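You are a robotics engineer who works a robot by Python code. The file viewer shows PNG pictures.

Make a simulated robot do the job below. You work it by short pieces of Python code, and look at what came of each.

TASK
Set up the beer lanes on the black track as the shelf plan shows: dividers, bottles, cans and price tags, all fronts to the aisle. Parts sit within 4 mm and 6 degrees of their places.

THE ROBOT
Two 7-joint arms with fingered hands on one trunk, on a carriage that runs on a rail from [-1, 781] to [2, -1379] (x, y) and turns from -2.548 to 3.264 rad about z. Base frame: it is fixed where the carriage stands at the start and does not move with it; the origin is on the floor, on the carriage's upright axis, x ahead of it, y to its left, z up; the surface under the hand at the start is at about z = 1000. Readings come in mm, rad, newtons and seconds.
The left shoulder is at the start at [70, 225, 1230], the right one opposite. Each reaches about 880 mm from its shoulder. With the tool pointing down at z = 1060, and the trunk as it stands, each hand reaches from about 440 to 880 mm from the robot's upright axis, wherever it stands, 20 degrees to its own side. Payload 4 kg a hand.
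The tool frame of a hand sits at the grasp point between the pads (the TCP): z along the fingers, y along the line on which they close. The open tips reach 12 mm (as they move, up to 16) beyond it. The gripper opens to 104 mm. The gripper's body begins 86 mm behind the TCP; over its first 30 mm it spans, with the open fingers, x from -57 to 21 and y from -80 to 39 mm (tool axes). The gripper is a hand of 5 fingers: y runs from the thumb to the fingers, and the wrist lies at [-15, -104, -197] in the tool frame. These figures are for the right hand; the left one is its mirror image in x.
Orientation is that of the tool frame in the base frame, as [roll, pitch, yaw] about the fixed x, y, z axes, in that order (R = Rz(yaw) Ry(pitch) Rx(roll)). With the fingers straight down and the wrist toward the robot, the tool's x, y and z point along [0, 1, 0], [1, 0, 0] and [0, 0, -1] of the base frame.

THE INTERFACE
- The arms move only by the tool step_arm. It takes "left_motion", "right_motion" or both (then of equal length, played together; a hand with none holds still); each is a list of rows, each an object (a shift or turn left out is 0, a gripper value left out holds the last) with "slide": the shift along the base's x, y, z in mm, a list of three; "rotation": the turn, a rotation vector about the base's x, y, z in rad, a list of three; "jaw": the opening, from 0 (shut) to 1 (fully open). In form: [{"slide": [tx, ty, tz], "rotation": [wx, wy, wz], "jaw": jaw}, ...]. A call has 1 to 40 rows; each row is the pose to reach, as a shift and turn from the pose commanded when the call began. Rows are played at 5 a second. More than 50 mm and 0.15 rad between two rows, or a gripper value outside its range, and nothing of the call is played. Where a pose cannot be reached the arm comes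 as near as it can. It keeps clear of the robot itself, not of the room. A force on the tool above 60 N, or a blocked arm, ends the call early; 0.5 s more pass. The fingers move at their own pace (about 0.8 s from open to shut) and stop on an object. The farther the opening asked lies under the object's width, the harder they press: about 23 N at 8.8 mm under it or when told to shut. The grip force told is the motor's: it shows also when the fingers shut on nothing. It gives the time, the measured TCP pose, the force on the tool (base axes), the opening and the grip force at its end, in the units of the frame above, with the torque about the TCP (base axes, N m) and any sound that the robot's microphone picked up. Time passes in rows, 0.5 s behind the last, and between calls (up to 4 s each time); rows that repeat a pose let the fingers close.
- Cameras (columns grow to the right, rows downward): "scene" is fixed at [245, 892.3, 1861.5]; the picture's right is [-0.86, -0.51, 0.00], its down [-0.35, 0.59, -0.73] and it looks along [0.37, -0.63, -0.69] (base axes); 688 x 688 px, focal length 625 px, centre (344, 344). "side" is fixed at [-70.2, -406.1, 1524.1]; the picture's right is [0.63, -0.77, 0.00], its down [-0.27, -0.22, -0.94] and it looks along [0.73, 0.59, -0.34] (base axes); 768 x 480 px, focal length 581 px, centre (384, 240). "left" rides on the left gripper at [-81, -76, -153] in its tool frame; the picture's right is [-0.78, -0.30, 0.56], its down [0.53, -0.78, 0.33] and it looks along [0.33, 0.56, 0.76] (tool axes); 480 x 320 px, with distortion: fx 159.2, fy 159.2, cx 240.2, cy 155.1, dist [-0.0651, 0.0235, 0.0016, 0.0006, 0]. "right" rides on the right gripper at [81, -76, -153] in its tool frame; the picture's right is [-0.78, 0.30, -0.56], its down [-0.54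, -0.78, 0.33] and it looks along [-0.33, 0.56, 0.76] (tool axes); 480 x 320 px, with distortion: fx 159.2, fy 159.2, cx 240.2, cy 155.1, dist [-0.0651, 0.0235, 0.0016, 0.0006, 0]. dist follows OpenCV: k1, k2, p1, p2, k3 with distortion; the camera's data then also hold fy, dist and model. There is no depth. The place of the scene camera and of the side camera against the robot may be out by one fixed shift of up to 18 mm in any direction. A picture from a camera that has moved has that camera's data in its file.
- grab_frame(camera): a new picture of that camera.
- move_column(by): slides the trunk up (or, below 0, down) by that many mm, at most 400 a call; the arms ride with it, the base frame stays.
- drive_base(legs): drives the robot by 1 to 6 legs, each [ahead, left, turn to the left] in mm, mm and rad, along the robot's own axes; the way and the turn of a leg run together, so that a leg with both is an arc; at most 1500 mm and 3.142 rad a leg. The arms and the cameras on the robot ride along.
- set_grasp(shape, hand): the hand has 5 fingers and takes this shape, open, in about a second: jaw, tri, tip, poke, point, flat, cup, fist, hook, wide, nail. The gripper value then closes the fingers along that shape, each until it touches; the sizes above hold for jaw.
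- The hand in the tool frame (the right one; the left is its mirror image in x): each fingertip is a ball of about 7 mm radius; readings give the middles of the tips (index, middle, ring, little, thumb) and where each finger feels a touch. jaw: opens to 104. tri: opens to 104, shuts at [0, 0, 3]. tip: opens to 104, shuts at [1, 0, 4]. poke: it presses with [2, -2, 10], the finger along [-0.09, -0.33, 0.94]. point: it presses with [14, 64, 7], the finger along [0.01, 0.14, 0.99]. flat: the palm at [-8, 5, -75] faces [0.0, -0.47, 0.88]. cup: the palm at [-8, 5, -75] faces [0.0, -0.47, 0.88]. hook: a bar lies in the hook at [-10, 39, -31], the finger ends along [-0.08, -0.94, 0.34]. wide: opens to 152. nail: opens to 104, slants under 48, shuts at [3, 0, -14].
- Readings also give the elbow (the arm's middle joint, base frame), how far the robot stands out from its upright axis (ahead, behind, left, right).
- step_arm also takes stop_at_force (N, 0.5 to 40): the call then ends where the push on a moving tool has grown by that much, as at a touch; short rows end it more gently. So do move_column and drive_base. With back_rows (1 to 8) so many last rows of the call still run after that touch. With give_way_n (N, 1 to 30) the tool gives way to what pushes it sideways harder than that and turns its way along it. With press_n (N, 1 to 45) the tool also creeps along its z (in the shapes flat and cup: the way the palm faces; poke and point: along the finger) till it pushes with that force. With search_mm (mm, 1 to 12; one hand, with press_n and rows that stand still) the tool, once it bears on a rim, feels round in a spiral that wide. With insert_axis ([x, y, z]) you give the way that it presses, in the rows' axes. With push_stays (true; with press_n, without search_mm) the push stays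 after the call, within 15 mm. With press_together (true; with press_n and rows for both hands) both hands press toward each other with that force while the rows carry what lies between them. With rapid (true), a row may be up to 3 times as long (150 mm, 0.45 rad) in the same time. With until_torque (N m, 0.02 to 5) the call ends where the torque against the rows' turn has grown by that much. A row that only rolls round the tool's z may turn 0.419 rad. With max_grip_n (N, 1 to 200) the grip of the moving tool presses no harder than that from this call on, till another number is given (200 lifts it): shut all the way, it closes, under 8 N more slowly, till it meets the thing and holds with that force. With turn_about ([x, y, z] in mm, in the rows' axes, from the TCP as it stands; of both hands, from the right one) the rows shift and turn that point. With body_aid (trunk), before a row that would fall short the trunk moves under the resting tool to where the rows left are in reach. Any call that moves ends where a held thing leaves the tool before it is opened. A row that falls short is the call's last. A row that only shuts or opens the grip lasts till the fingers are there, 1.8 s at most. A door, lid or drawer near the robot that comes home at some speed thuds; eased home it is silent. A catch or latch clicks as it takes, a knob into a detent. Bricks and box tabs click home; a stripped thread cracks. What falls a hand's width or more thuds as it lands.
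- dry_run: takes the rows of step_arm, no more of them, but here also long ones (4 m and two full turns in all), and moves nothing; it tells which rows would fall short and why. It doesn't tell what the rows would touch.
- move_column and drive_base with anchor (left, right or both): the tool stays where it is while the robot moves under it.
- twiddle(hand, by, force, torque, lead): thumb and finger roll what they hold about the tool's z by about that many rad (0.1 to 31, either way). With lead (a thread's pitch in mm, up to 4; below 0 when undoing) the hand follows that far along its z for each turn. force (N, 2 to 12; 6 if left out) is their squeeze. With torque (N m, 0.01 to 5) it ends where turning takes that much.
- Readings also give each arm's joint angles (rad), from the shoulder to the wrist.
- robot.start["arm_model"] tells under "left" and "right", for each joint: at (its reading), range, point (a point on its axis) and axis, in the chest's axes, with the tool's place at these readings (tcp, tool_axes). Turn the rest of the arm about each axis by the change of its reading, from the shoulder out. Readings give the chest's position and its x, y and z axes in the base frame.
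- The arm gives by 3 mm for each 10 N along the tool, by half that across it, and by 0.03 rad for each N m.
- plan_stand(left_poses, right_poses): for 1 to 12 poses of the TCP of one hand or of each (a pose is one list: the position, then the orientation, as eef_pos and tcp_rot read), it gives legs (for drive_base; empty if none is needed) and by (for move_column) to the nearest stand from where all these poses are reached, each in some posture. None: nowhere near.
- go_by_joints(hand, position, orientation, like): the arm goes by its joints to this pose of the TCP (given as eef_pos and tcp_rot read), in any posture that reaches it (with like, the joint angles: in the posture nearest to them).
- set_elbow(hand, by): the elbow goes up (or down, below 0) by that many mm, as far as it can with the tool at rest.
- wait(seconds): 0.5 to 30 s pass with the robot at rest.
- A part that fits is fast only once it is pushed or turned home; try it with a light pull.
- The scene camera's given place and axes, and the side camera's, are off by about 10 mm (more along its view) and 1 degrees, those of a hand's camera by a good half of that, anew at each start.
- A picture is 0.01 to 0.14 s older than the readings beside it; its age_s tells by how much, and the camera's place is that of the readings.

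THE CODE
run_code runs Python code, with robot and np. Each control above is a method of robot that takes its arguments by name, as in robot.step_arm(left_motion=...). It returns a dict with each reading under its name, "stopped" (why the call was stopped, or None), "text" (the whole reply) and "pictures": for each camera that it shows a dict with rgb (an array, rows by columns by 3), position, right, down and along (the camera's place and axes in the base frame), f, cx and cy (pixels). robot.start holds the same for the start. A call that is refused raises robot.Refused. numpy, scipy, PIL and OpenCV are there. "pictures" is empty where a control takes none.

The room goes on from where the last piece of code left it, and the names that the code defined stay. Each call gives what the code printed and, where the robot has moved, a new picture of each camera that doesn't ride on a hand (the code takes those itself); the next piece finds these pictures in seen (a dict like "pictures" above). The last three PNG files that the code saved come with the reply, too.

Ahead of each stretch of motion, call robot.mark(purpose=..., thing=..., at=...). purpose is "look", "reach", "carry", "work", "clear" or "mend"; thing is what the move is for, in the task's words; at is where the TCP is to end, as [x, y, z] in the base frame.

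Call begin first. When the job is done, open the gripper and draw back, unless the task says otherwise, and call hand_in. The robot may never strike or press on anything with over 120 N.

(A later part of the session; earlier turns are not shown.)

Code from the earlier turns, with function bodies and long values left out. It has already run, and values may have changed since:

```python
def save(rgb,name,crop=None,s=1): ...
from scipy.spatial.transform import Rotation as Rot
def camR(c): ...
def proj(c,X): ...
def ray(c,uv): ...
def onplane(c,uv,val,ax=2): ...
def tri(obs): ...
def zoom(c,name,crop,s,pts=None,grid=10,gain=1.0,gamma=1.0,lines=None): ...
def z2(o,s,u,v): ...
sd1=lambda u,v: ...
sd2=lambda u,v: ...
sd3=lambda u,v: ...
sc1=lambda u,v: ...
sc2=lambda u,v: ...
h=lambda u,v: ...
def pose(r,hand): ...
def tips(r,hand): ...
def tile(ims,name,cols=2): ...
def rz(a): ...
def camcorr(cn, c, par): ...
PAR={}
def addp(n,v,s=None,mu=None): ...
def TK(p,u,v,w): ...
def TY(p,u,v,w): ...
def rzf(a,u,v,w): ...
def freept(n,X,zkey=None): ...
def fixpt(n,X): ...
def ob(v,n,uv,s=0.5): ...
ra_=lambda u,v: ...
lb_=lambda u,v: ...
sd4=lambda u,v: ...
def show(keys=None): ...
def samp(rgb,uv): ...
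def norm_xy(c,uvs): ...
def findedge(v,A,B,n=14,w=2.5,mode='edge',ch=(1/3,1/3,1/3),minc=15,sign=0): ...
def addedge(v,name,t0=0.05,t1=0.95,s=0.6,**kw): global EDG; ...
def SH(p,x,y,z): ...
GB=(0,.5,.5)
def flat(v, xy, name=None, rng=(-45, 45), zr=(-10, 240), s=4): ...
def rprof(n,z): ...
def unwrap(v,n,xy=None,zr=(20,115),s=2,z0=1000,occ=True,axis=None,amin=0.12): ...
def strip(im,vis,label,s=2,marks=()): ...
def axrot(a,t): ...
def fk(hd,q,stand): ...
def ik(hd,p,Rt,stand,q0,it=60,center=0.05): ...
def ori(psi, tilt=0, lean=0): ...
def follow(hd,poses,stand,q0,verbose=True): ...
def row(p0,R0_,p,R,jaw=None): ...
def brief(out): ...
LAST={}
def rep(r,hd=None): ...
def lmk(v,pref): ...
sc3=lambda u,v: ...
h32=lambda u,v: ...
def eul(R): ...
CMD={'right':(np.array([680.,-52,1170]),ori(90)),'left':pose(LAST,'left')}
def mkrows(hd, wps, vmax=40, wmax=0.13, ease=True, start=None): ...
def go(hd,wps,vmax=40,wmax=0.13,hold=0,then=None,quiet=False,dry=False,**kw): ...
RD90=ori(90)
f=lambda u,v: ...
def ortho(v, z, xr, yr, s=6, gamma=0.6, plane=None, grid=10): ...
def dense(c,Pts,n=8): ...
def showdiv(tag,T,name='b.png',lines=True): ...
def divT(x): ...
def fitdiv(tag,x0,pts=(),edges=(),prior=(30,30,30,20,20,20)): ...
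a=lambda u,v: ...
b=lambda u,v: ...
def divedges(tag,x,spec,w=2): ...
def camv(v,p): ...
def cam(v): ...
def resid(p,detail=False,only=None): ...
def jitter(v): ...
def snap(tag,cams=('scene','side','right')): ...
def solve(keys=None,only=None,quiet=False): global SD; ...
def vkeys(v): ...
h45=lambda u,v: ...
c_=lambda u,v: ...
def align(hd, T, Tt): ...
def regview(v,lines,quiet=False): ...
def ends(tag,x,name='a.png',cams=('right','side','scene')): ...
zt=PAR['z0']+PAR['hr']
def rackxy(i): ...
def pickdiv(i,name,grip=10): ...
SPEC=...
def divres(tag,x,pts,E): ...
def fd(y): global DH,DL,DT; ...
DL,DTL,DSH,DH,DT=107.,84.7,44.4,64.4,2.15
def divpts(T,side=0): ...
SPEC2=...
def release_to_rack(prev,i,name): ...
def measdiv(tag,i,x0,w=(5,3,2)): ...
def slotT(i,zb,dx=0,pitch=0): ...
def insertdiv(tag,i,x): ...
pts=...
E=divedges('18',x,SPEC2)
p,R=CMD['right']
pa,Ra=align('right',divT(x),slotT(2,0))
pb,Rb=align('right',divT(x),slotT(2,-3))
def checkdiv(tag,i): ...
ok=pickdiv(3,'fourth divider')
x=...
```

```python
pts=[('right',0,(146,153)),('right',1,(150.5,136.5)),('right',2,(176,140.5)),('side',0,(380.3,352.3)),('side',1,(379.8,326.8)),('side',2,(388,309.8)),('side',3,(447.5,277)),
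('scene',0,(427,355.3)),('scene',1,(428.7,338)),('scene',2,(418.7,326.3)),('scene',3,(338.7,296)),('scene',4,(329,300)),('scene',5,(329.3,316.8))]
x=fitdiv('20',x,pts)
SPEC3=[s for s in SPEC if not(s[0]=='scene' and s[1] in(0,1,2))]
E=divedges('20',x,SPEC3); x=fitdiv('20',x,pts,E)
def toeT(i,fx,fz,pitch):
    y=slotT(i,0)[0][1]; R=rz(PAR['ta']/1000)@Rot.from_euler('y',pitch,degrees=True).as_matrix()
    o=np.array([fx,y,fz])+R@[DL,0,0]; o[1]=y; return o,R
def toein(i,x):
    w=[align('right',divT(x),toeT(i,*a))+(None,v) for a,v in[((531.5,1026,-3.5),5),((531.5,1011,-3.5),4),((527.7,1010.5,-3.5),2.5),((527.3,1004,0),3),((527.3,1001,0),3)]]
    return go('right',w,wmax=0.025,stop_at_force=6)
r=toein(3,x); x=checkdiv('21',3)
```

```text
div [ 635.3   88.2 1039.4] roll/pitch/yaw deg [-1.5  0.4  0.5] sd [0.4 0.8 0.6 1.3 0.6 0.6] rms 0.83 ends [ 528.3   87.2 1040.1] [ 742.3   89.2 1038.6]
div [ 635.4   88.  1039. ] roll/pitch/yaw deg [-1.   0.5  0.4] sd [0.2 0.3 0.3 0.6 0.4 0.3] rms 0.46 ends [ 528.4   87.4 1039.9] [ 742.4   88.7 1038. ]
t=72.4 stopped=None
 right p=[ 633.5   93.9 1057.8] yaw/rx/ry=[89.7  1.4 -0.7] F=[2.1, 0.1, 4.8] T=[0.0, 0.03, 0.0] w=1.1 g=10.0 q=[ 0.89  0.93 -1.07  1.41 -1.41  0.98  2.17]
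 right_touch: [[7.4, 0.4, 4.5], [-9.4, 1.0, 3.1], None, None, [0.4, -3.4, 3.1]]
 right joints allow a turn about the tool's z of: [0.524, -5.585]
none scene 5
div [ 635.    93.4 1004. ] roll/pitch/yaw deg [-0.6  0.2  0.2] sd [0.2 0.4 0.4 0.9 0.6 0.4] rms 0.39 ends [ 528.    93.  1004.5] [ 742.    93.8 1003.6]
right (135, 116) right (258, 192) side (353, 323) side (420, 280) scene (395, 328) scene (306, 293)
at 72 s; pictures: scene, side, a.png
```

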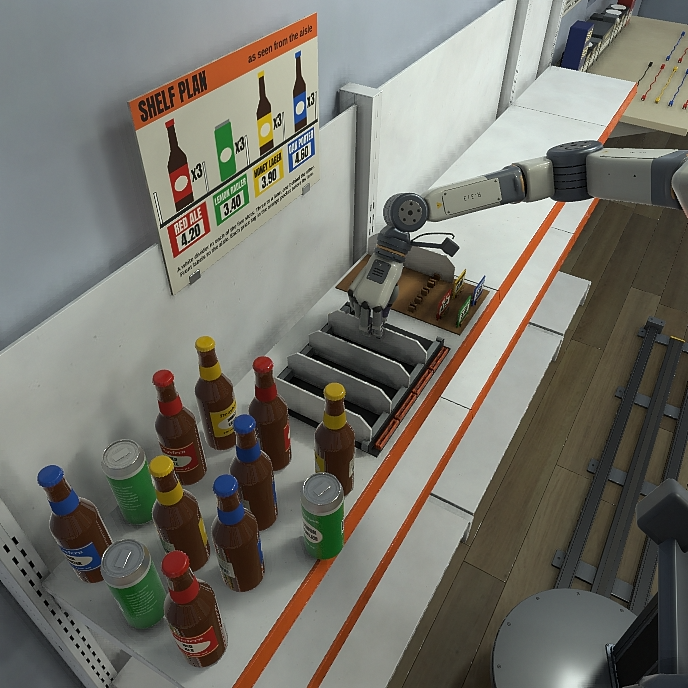

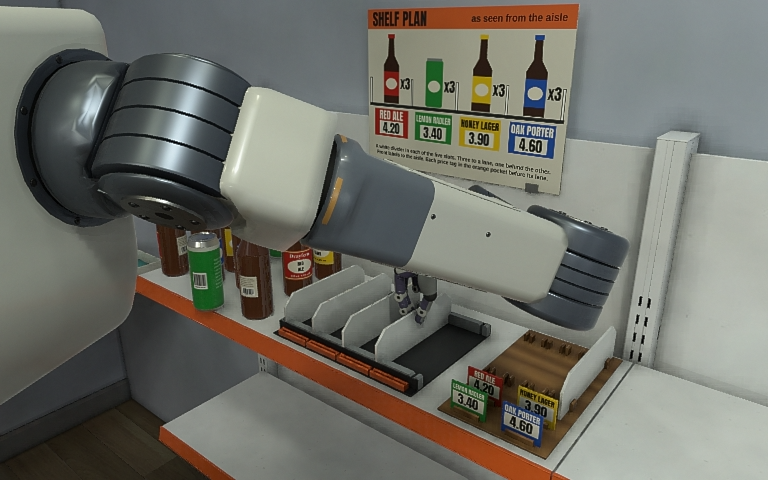

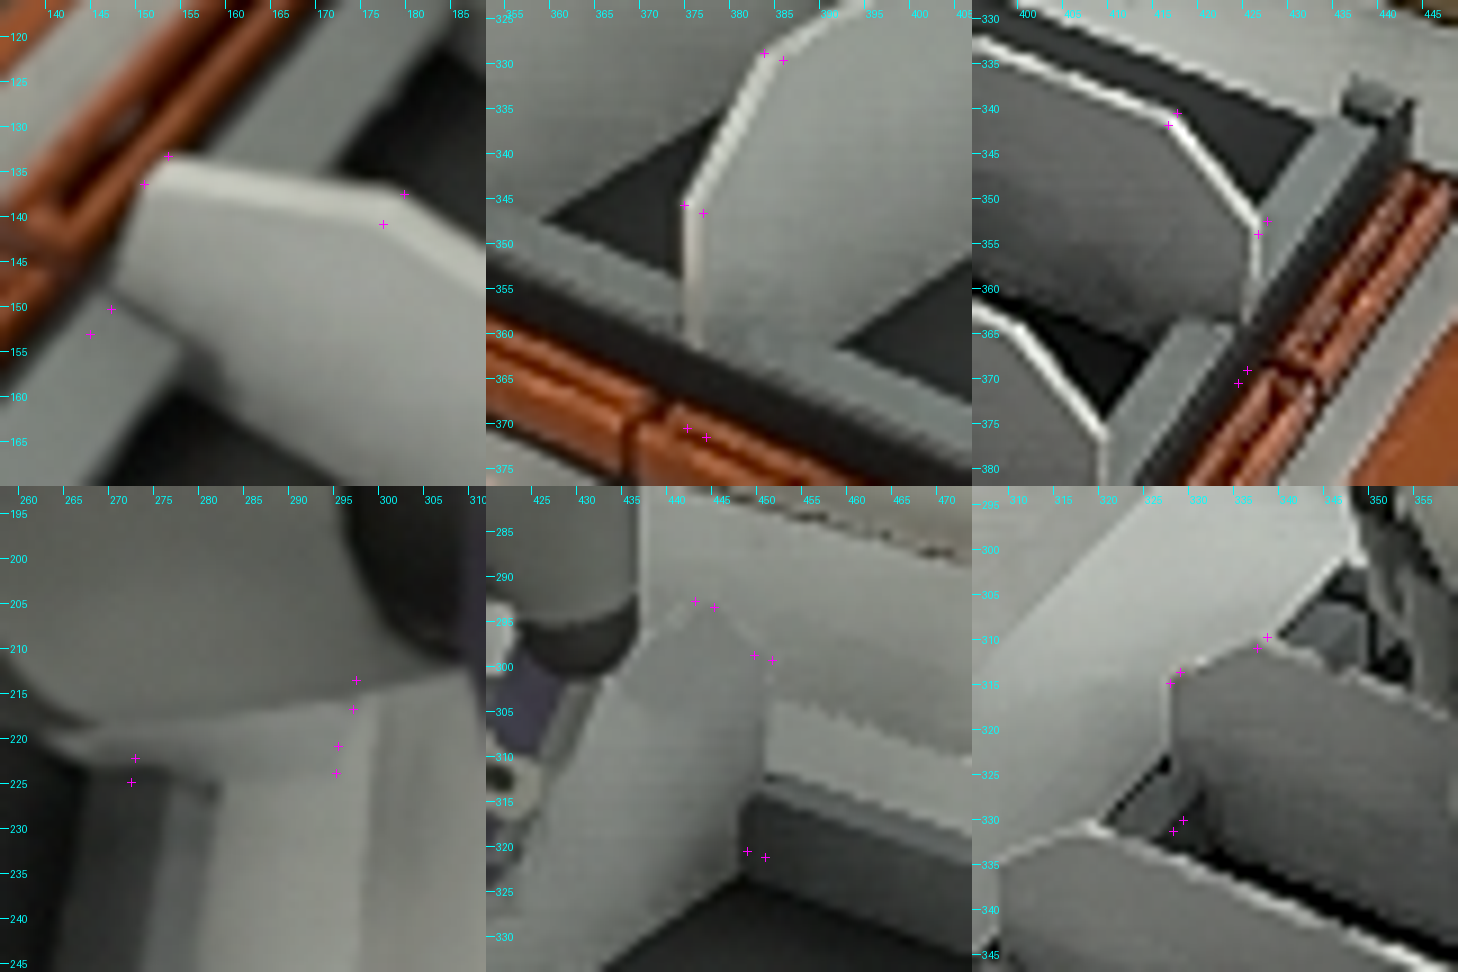

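```python
release_to_rack('fourth divider',4,'fifth divider')
ok=pickdiv(4,'fifth divider')
SPEC_=SPEC; SPEC=SPEC3
if ok: x=measdiv('22',4,np.r_[slotT(4,0)[0][:2]+[-1,-4],1039,-3,0,1])
```

```text
t=80.8 stopped=None
 right p=[ 698.3 -181.7 1059.4] yaw/rx/ry=[90.3  0.1  0.2] F=[0.3, -0.3, -0.3] T=[-0.02, 0.02, -0.01] w=3.1 g=10.0 q=[ 0.91  1.04 -0.94  0.69 -1.15  1.43  1.41]
 right_touch: [[8.0, 1.6, 4.5], [-9.4, 2.3, 4.8], None, None, [0.2, -2.0, 1.8]]
 right joints allow a turn about the tool's z of: [1.047, -0.349]
t=84.0 stopped=None
 right p=[ 633.6   19.4 1092.7] yaw/rx/ry=[90.2  0.1  0.2] F=[-0.5, 0.5, -1.4] T=[0.01, -0.04, -0.02] w=2.6 g=10.2 q=[ 0.87  1.09 -1.01  1.45 -1.3   1.09  2.08]
 right_touch: [[9.9, 1.9, 4.3], [-8.7, 2.0, 3.3], None, None, [0.4, -2.3, 1.7]]
 right joints allow a turn about the tool's z of: [0.524, -5.411]
[[7.8, 7.1, 4.1], [-8.4, 6.9, 3.0], [-25.4, -4.9, -64.1], [-36.8, -5.5, -70.4], [0.5, -8.1, 1.6]]
div [ 634.8   18.1 1038.5] roll/pitch/yaw deg [-1.3 -0.  -0.4] sd [0.6 0.5 0.5 3.6 0.8 0.8] rms 0.11 ends [ 527.8   18.9 1038.5] [ 741.8   17.3 1038.6]
div [ 633.6   17.5 1038.6] roll/pitch/yaw deg [-0.   0.1 -0.3] sd [0.3 0.4 0.4 0.9 0.7 0.4] rms 0.74 ends [ 526.6   18.1 1038.8] [ 740.6   16.9 1038.5]
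div [ 633.5   17.6 1038.6] roll/pitch/yaw deg [-0.   0.1 -0.3] sd [0.3 0.4 0.4 0.9 0.7 0.4] rms 0.74 ends [ 526.5   18.1 1038.8] [ 740.5   17.  1038.5]
right (135, 114) right (258, 192) side (392, 319) side (459, 274) scene (415, 292) scene (327, 259)
at 84 s; pictures: scene, side, a.png
```

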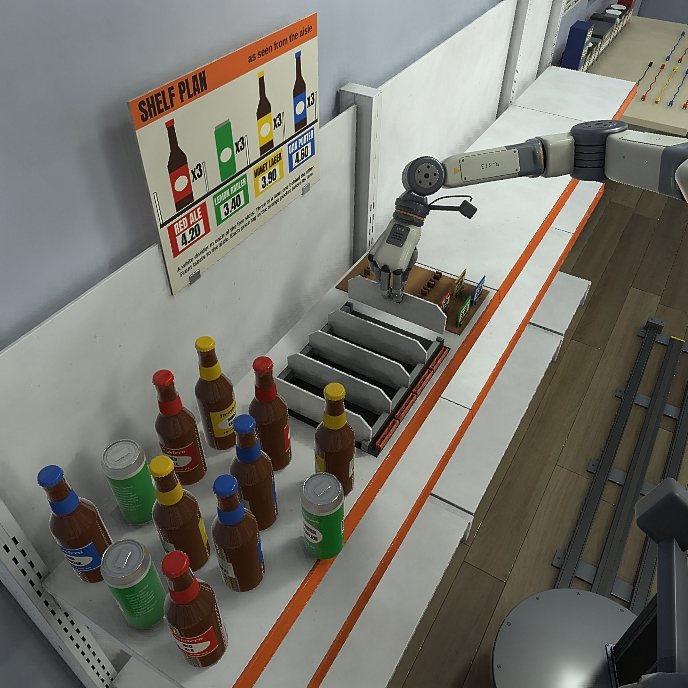

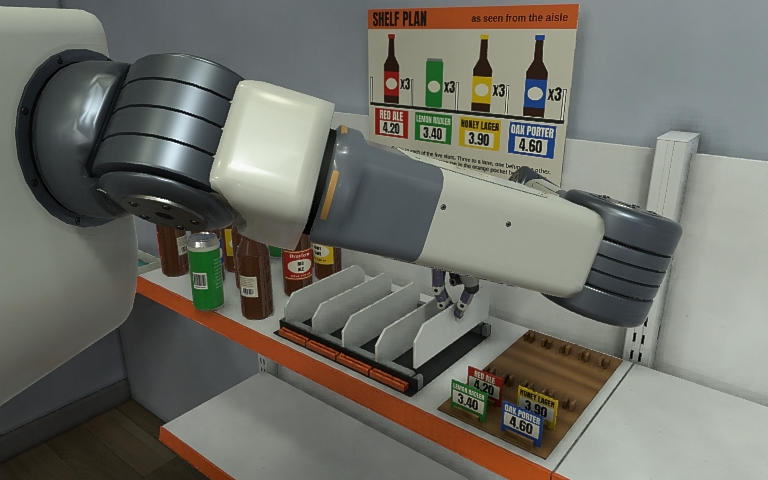

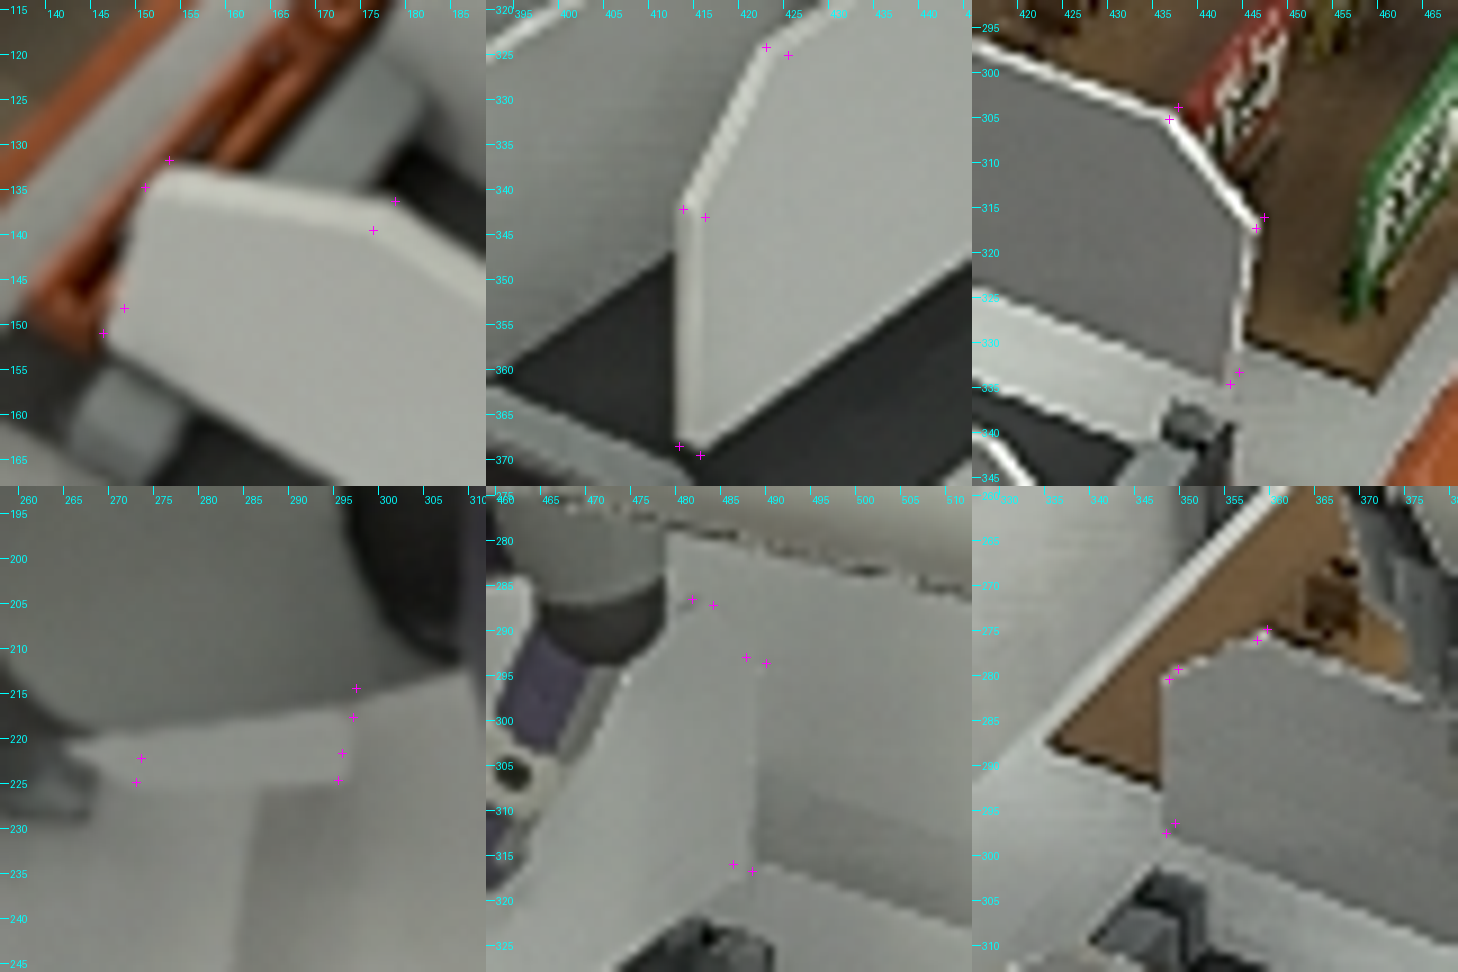

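```python
regview('right22',[('front',.08,.33,dict(n=20,ch=GB,w=3)),('matR',.0,.6,dict(s=.8,w=2.5))])
pts=[('right',0,(146,152.5)),('right',1,(150.5,135.8)),('right',2,(176,140)),('right',4,(296,225)),('side',0,(416,369.3)),('side',1,(416,342.7)),('side',2,(424.5,324.5)),('side',5,(488.5,316)),('side',4,(489,294)),
('scene',0,(442.7,334.3)),('scene',1,(445.5,317.7)),('scene',2,(436,305.7)),('scene',3,(358,276.7)),('scene',4,(348.3,280.7)),('scene',5,(348.3,297.3))]
x=fitdiv('22',x,pts)
E=divedges('22',x,[s for s in SPEC_ if (s[0],s[1]) not in(('scene',4),)]); x=fitdiv('22',x,pts,E)
r=toein(4,x); x=checkdiv('23',4)
```

```text
right22 [np.float64(0.6), np.float64(1.2), np.float64(0.1), np.float64(0.6), np.float64(-0.4), np.float64(-0.1)] [('front', np.float64(-0.02), np.float64(0.1)), ('matR', np.float64(0.07), np.float64(0.07))]
div [ 634.    17.7 1038.8] roll/pitch/yaw deg [-1.4 -0.1 -0.1] sd [0.3 0.5 0.4 1.1 0.4 0.3] rms 0.65 ends [ 527.    17.9 1038.7] [ 741.    17.5 1039. ]
div [ 633.9   17.9 1038.6] roll/pitch/yaw deg [-1.1 -0.1 -0.3] sd [0.2 0.3 0.2 0.6 0.3 0.3] rms 0.44 ends [ 526.9   18.4 1038.4] [ 740.9   17.3 1038.9]
t=87.3 stopped=None
 right p=[ 634.4   25.3 1057.7] yaw/rx/ry=[90.7  1.2  0.2] F=[0.1, 0.2, 3.6] T=[0.04, -0.02, -0.05] w=2.6 g=9.5 q=[ 0.82  1.04 -1.02  1.38 -1.29  1.04  2.  ]
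 right_touch: [[7.8, 2.8, 4.1], [-9.1, 1.9, 3.4], None, None, [-1.2, -2.5, 2.3]]
 right joints allow a turn about the tool's z of: [0.524, -5.411]
div [ 635.7   23.5 1004.4] roll/pitch/yaw deg [-0.3 -0.1  0.1] sd [0.3 0.4 0.4 0.8 0.6 0.4] rms 0.34 ends [ 528.7   23.2 1004.2] [ 742.7   23.7 1004.6]
right (135, 115) right (258, 193) side (390, 338) side (454, 290) scene (410, 306) scene (324, 273)
at 87 s; pictures: scene, side, a.png
```

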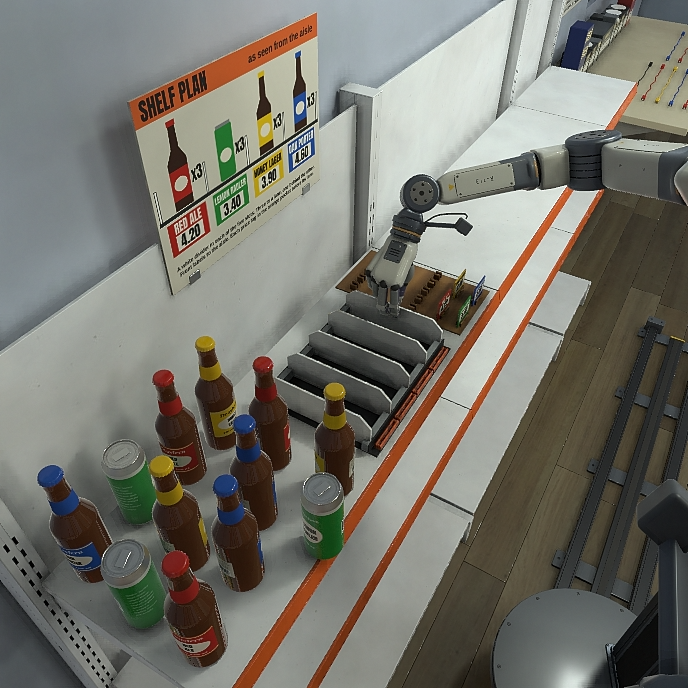

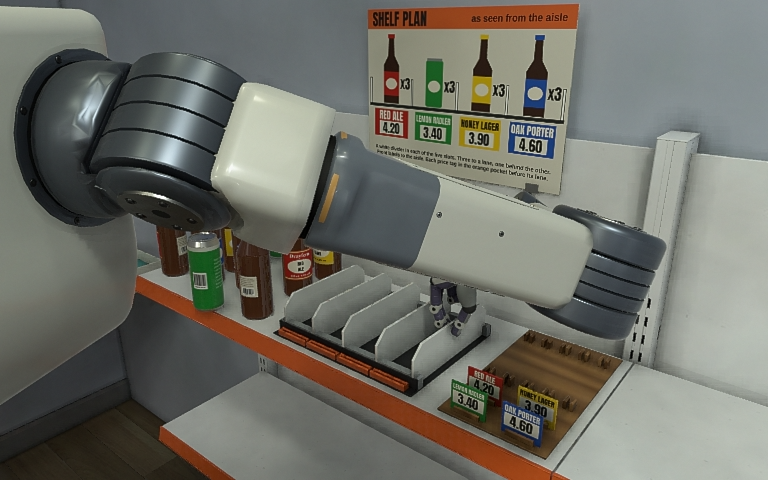

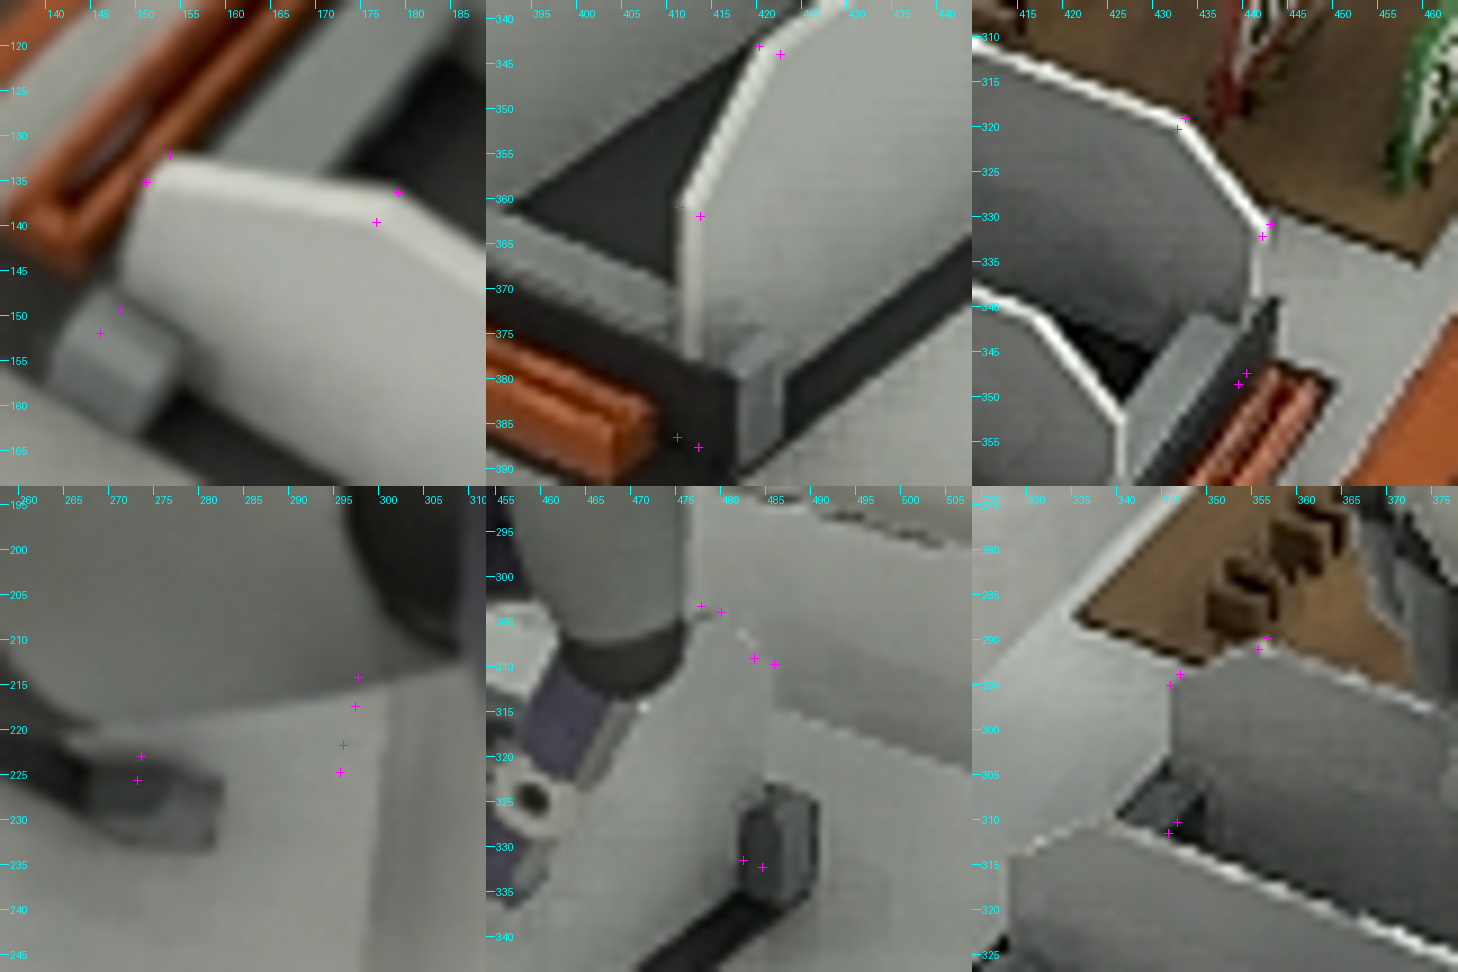

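```python
zoom(cam('side23'),'a.png',(435,355,575,460),10,gamma=.8,grid=5)
zoom(cam('scene22'),'b.png',(425,260,500,340),13,gamma=.7,grid=5)
zoom(cam('right3'),'c.png',(0,90,150,290),6.5,gamma=.7,grid=10)
```

```text
at 87 s; pictures: a.png, b.png, c.png
```

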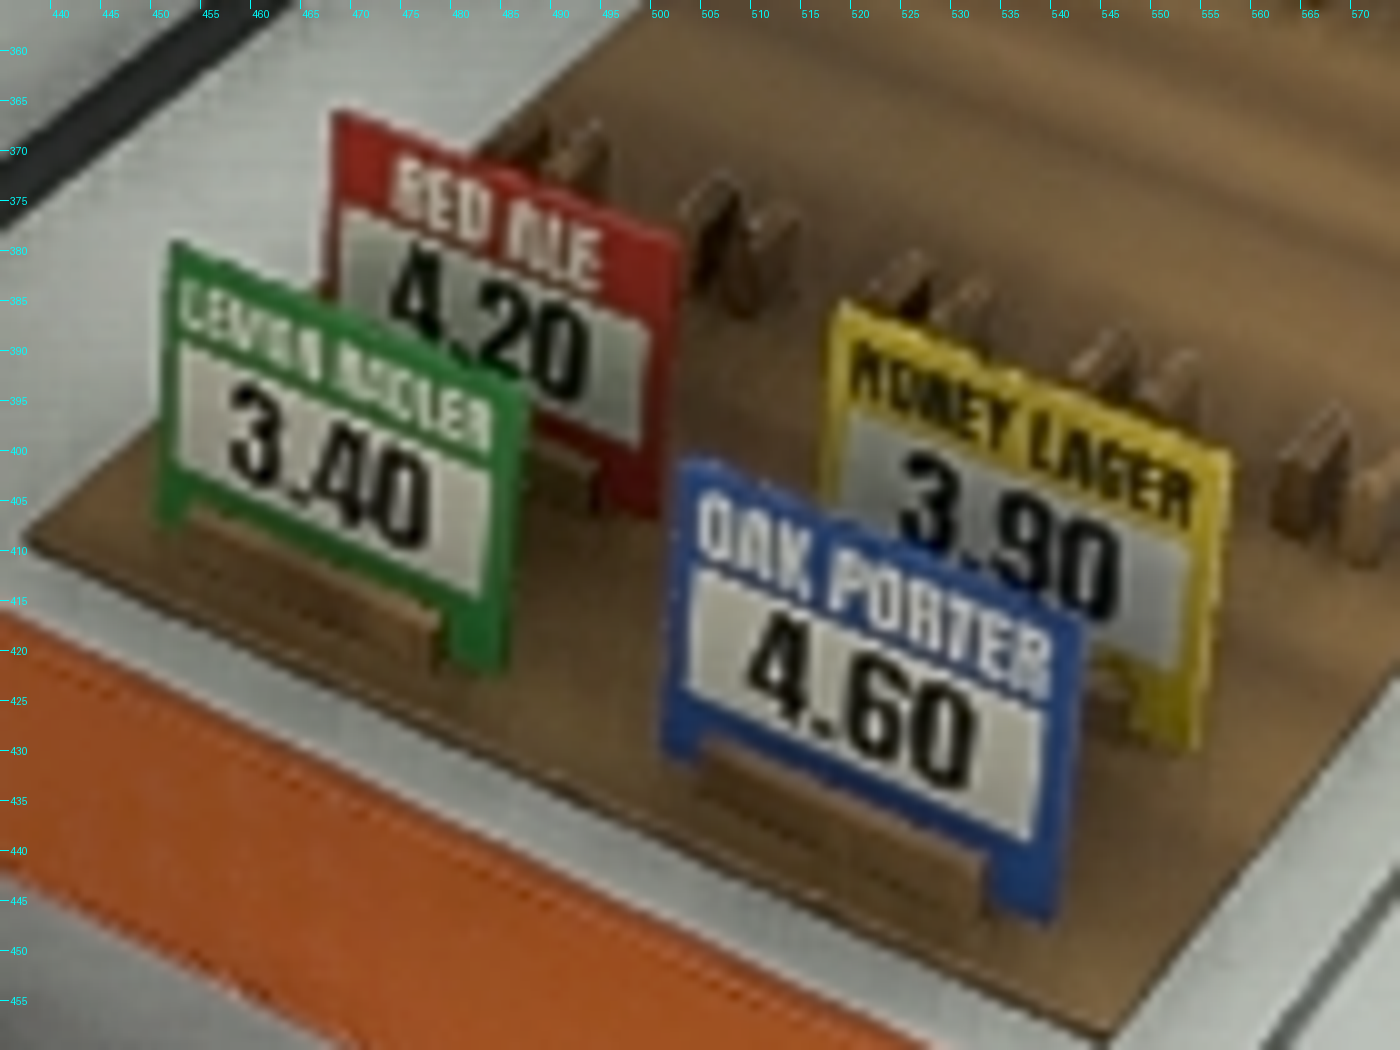

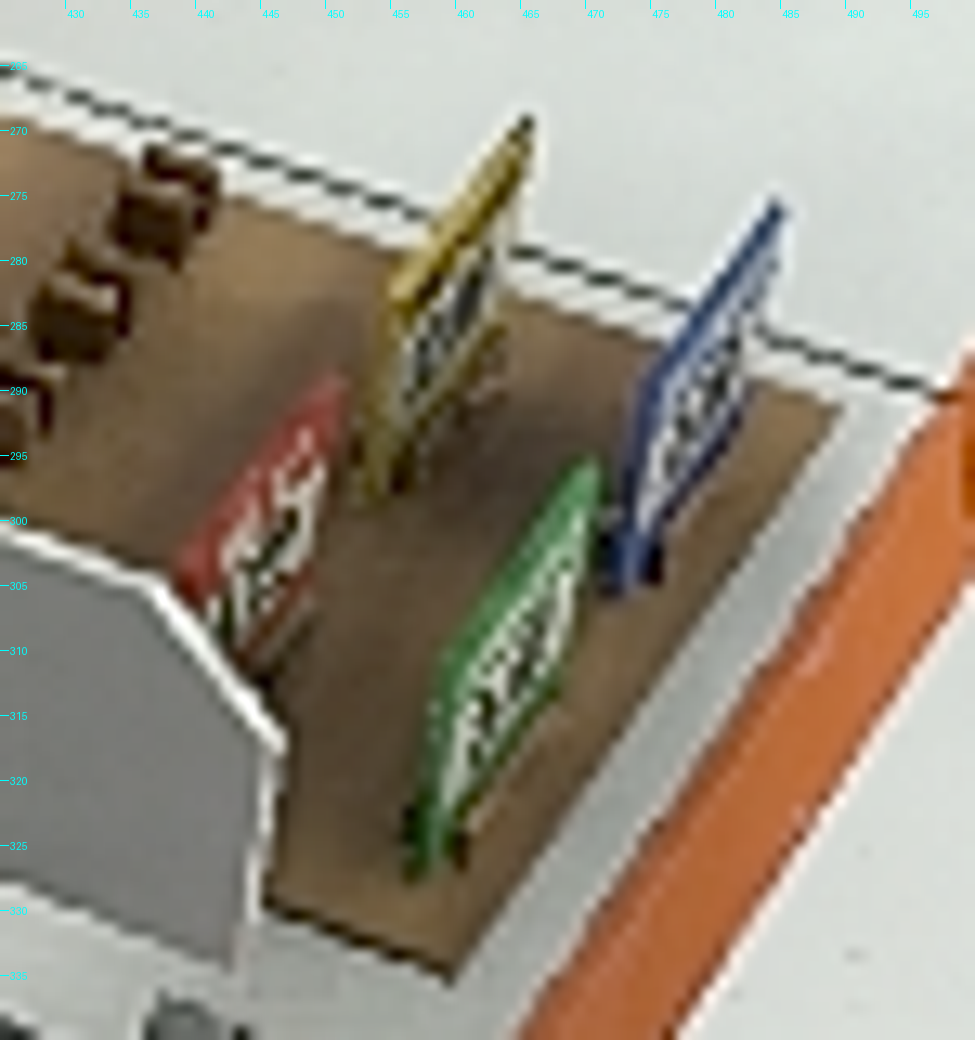

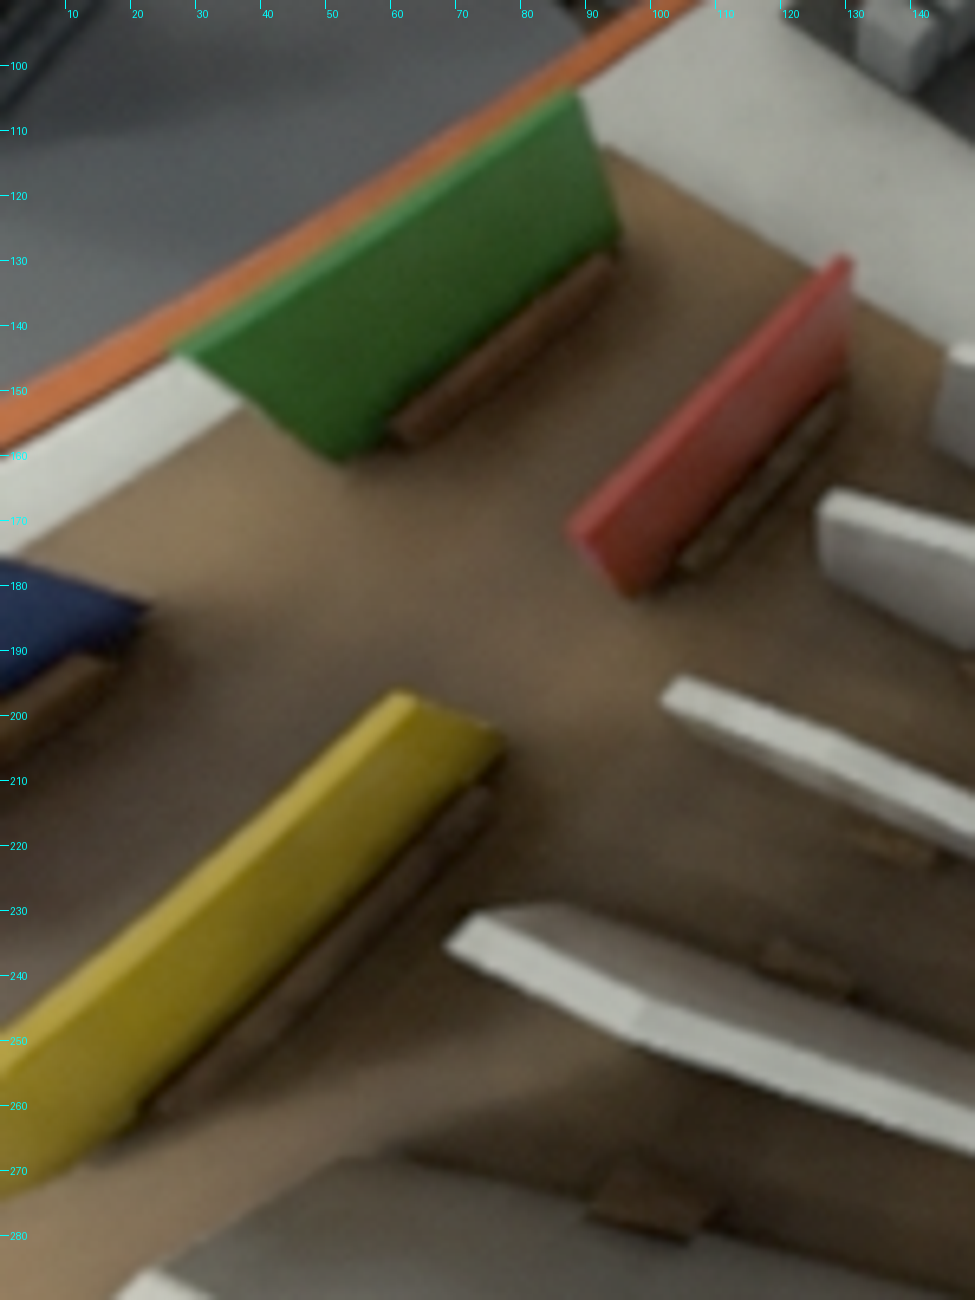

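```python
sa=lambda u,v:z2((435,355),10,u,v); sb=lambda u,v:z2((425,260),13,u,v); rc=lambda u,v:z2((0,90),6.5,u,v)
cs,cc,cr3,cr2=cam('side23'),cam('scene22'),cam('right3'),cam('right2')
for n,o in {'G TL':[(cs,sa(172,241)),(cc,sb(446,660)),(cr3,rc(570,90))],'G TR':[(cs,sa(525,378)),(cc,sb(594,455)),(cr3,rc(180,350))],'G BR':[(cs,sa(502,676)),(cr3,rc(335,462))],'G BL':[(cs,sa(158,525)),(cc,sb(415,878))],
 'R TL':[(cs,sa(336,111)),(cc,sb(185,565)),(cr3,rc(843,257))],'R TR':[(cs,sa(680,235)),(cc,sb(338,370)),(cr3,rc(574,528))],'R BR':[(cs,sa(658,522)),(cr3,rc(622,598))],
 'Y TL':[(cs,sa(838,301)),(cc,sb(398,298)),(cr3,rc(402,693))],'Y TR':[(cs,sa(1228,452)),(cc,sb(528,117))],
 'B TL':[(cs,sa(685,456)),(cc,sb(645,392))],'B TR':[(cs,sa(1087,623)),(cc,sb(778,200))],'B BL':[(cs,sa(664,755)),(cc,sb(615,598)),(cr3,rc(150,605))]}.items():
    X,e=tri(o); print(n,X,np.abs(e).max())
tile([ortho(v,1014,(505,535),yr,s=11,grid=5) for v,yr in [('right7',(200,320)),('right14',(100,220)),('right17',(15,135)),('right20',(15,135))]],'a.png',1)
```

```text
G TL [ 524.1  -48.6 1050.5] 1.5
G TR [ 524.1 -104.2 1052. ] 0.5
G BR [ 523.4 -104.1 1004.3] 0.1
G BL [ 523.5  -49.  1004.4] 0.4
R TL [ 567.8  -48.7 1049.9] 1.0
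R TR [ 567.5 -104.  1051.5] 0.5
R BR [ 567.1 -104.6 1004.7] 0.2
Y TL [ 567.3 -128.3 1050.6] 1.8
Y TR [ 568.6 -183.5 1050.4] 0.3
B TL [ 524.8 -127.3 1049.2] 0.3
B TR [ 524.7 -184.  1050. ] 0.1
B BL [ 523.4 -129.5 1004.1] 0.5
at 87 s; pictures: a.png
```

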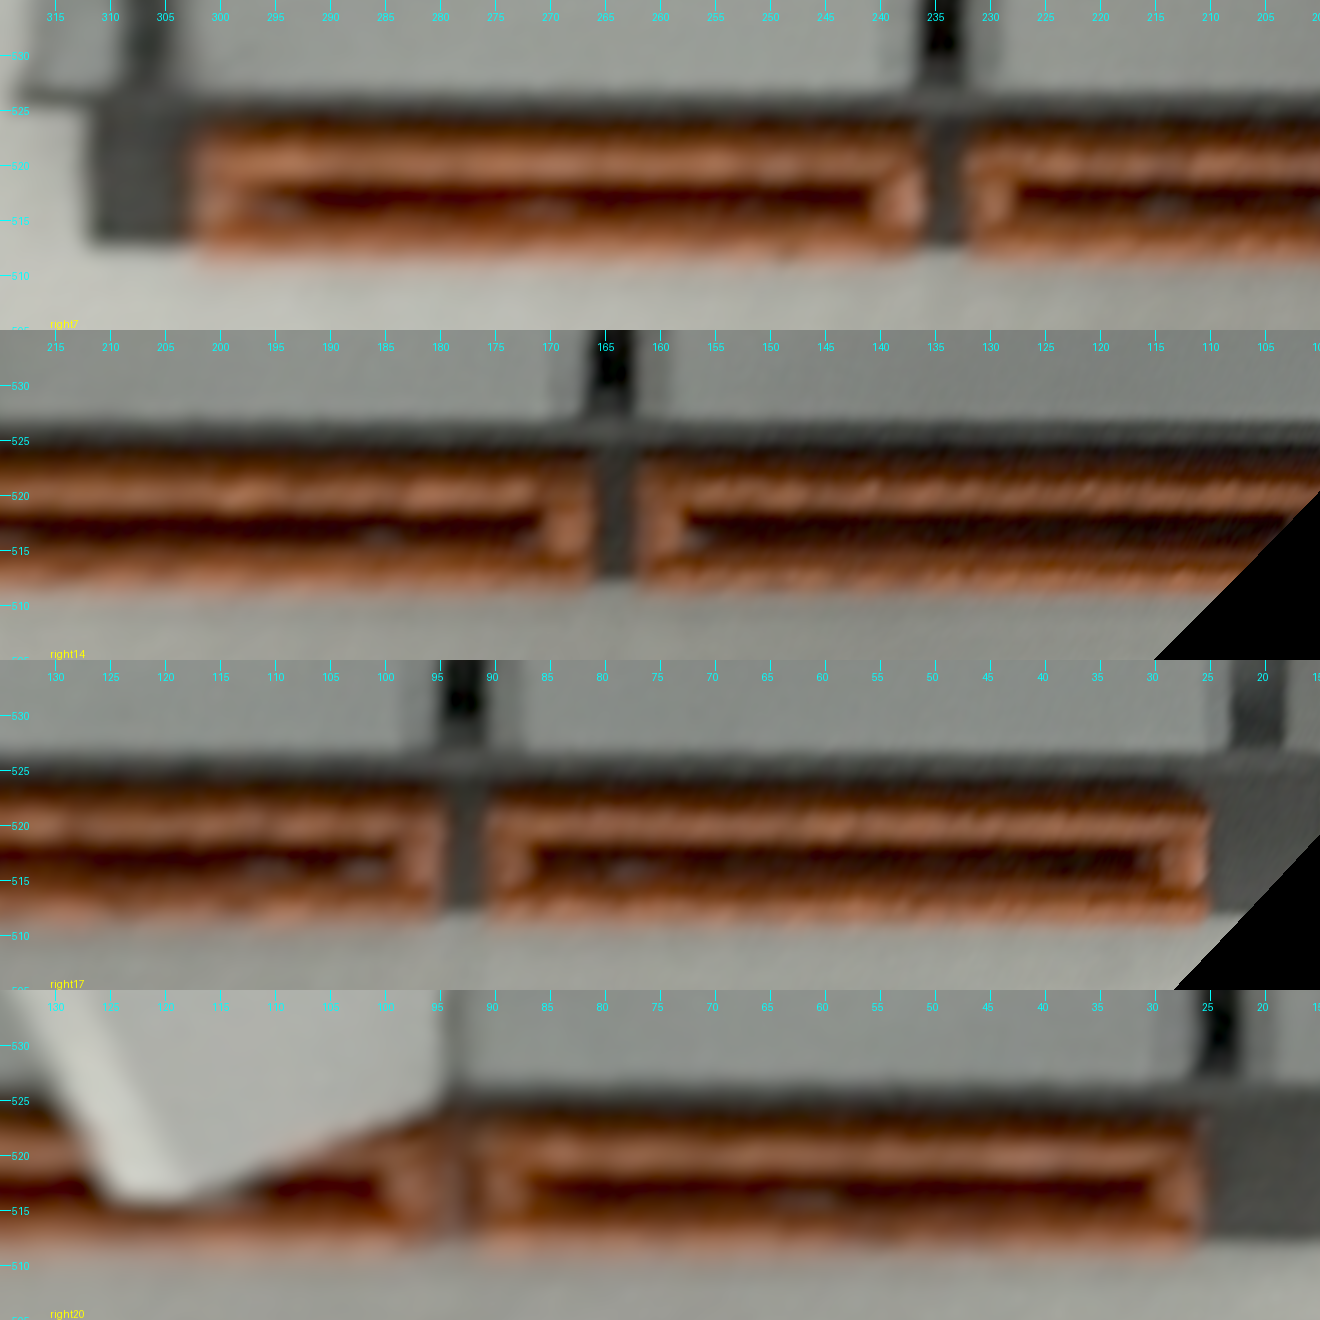

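```python
stand=(128,0.394,1433.3)
q0=np.array(LAST['right_joint angles']); R180=ori(180)
out=follow('right',[((634,25,1095),RD90),((524,-76,1085),R180),((524,-76,1043),R180),((517,199,1043),R180),((567,-76,1043),R180),((517,269,1043),R180),((524,-156,1043),R180),((517,58,1043),R180),((567,-156,1043),R180),((517,128,1043),R180)],stand,q0)
r=go('right',[((634,25,1095),RD90),((524,-76,1085),R180),((524,-76,1043),R180),((524,-156,1043),R180),((567,-156,1043),R180),((517,269,1043),R180)],dry=True)
```

```text
[ 634.   25. 1095.] err 0 0.00 [ 0.89  1.09 -1.03  1.46 -1.31  1.08  2.1 ] elbow [ 394. -269. 1333.] wrist [ 649.  -79. 1292.]
[ 524.  -76. 1085.] err 0 0.00 [ 1.14  1.13 -1.43  1.55 -1.29  1.77  0.8 ] elbow [ 403. -273. 1368.] wrist [ 628.  -61. 1282.]
[ 524.  -76. 1043.] err 0 0.00 [ 1.11  1.09 -1.5   1.48 -1.31  1.68  0.75] elbow [ 408. -263. 1356.] wrist [ 628.  -61. 1240.]
[ 517.  199. 1043.] err 0 0.00 [ 1.26  0.44 -1.64  1.16 -1.17  1.58  1.06] elbow [ 478.  -56. 1337.] wrist [ 621.  214. 1240.]
[ 567.  -76. 1043.] err 0 0.00 [ 1.28  0.99 -1.73  1.27 -1.21  1.66  0.62] elbow [ 434. -232. 1373.] wrist [ 671.  -61. 1240.]
[ 517.  269. 1043.] err 0 0.00 [ 1.29  0.22 -1.69  0.92 -1.11  1.58  1.03] elbow [ 470.   19. 1339.] wrist [ 621.  284. 1240.]
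[ 524. -156. 1043.] err 0 0.00 [ 1.23  1.22 -1.71  1.44 -1.27  1.64  0.56] elbow [ 387. -294. 1386.] wrist [ 628. -141. 1240.]
[ 517.   58. 1043.] err 0 0.00 [ 1.26  0.81 -1.67  1.43 -1.2   1.57  0.96] elbow [ 458. -178. 1355.] wrist [ 621.   73. 1240.]
[ 567. -156. 1043.] err 0 0.00 [ 1.25  1.12 -1.71  1.23 -1.26  1.7   0.47] elbow [ 411. -266. 1379.] wrist [ 671. -141. 1240.]
[ 517.  128. 1043.] err 0 0.00 [ 1.28  0.64 -1.69  1.33 -1.16  1.55  1.02] elbow [ 474. -120. 1349.] wrist [ 621.  143. 1240.]
29 every row is in reach
right fingertips at the last pose, as now bent (base frame): [[510.0, 259.0, 1038.0], [510.0, 276.0, 1039.0], [521.0, 292.0, 1108.0], [523.0, 304.0, 1113.0], [525.0, 268.0, 1040.0]]
at 87 s; pictures: scene, side
```

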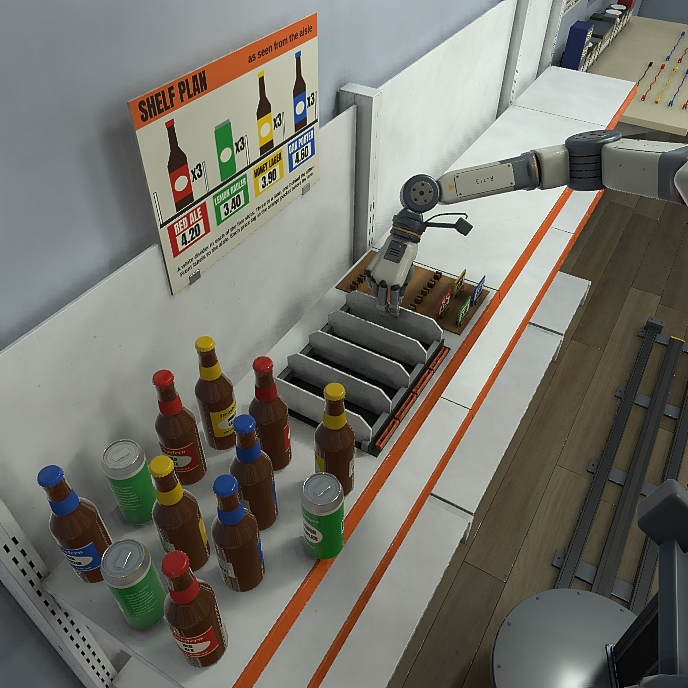

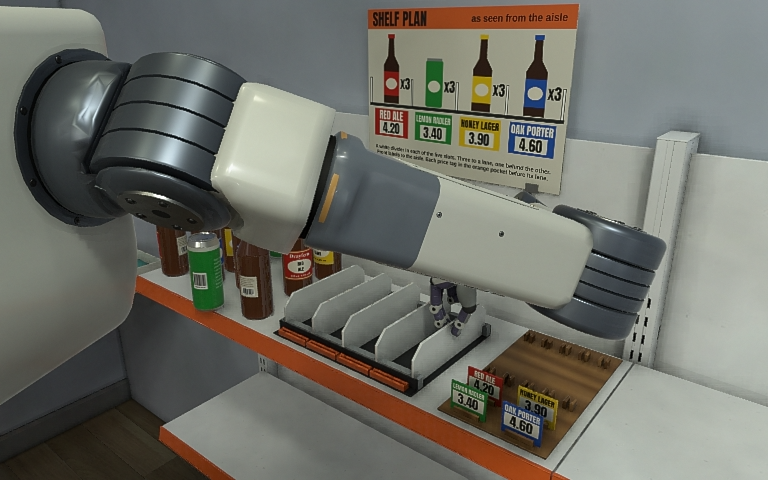

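```python
p,R=CMD['right']
robot.mark(purpose='clear',thing='fifth divider',at=[634,25,1095])
go('right',[(p+[0,0,0.3],R,0.14)],hold=1,quiet=True)
TAGS={'G':(524,-76.4),'R':(567.5,-76.4),'Y':(567.8,-155.9),'B':(524.5,-155.9)}
robot.mark(purpose='reach',thing='Lemon Radler price tag',at=[524,-76,1043])
r=go('right',[(p+[0,0,36],R,None,20),((530,-70,1092),ori(172)),((524,-76.4,1068),R180,None,15)],wmax=0.14)
snap('24'); T=tips(LAST,'right')
TW,TH,TT=28,46.5,1.5
def tagpts(T,side=0):
    # origin: middle of the bottom edge; side -1 = front face; order BL, TL, TR, BR
    o=np.array([[0,TW,0],[0,TW,TH],[0,-TW,TH],[0,-TW,0],[0,TW,0]],float); o[:,0]=side*TT
    return T[0]+o@T[1].T
allt=np.concatenate([tagpts((np.r_[q,1004],np.eye(3))) for q in TAGS.values()])
zoom(cam('right24'),'a.png',(0,0,480,320),3.2,np.r_[proj(cam('right24'),allt),lmk('right24',('mat','tray'))],gamma=.7,grid=20)
```

```text
t=92.3 stopped=None
 right p=[ 522.6  -76.9 1068.6] yaw/rx/ry=[-179.4   -0.     0.1] F=[0.1, -0.5, -0.1] T=[0.04, 0.04, 0.02] w=16.7 g=0.0 q=[ 0.89  1.09 -1.13  1.52 -1.41  1.85  0.8 ]
 right joints allow a turn about the tool's z of: [2.094, -3.84]
at 92 s; pictures: scene, side, a.png
```

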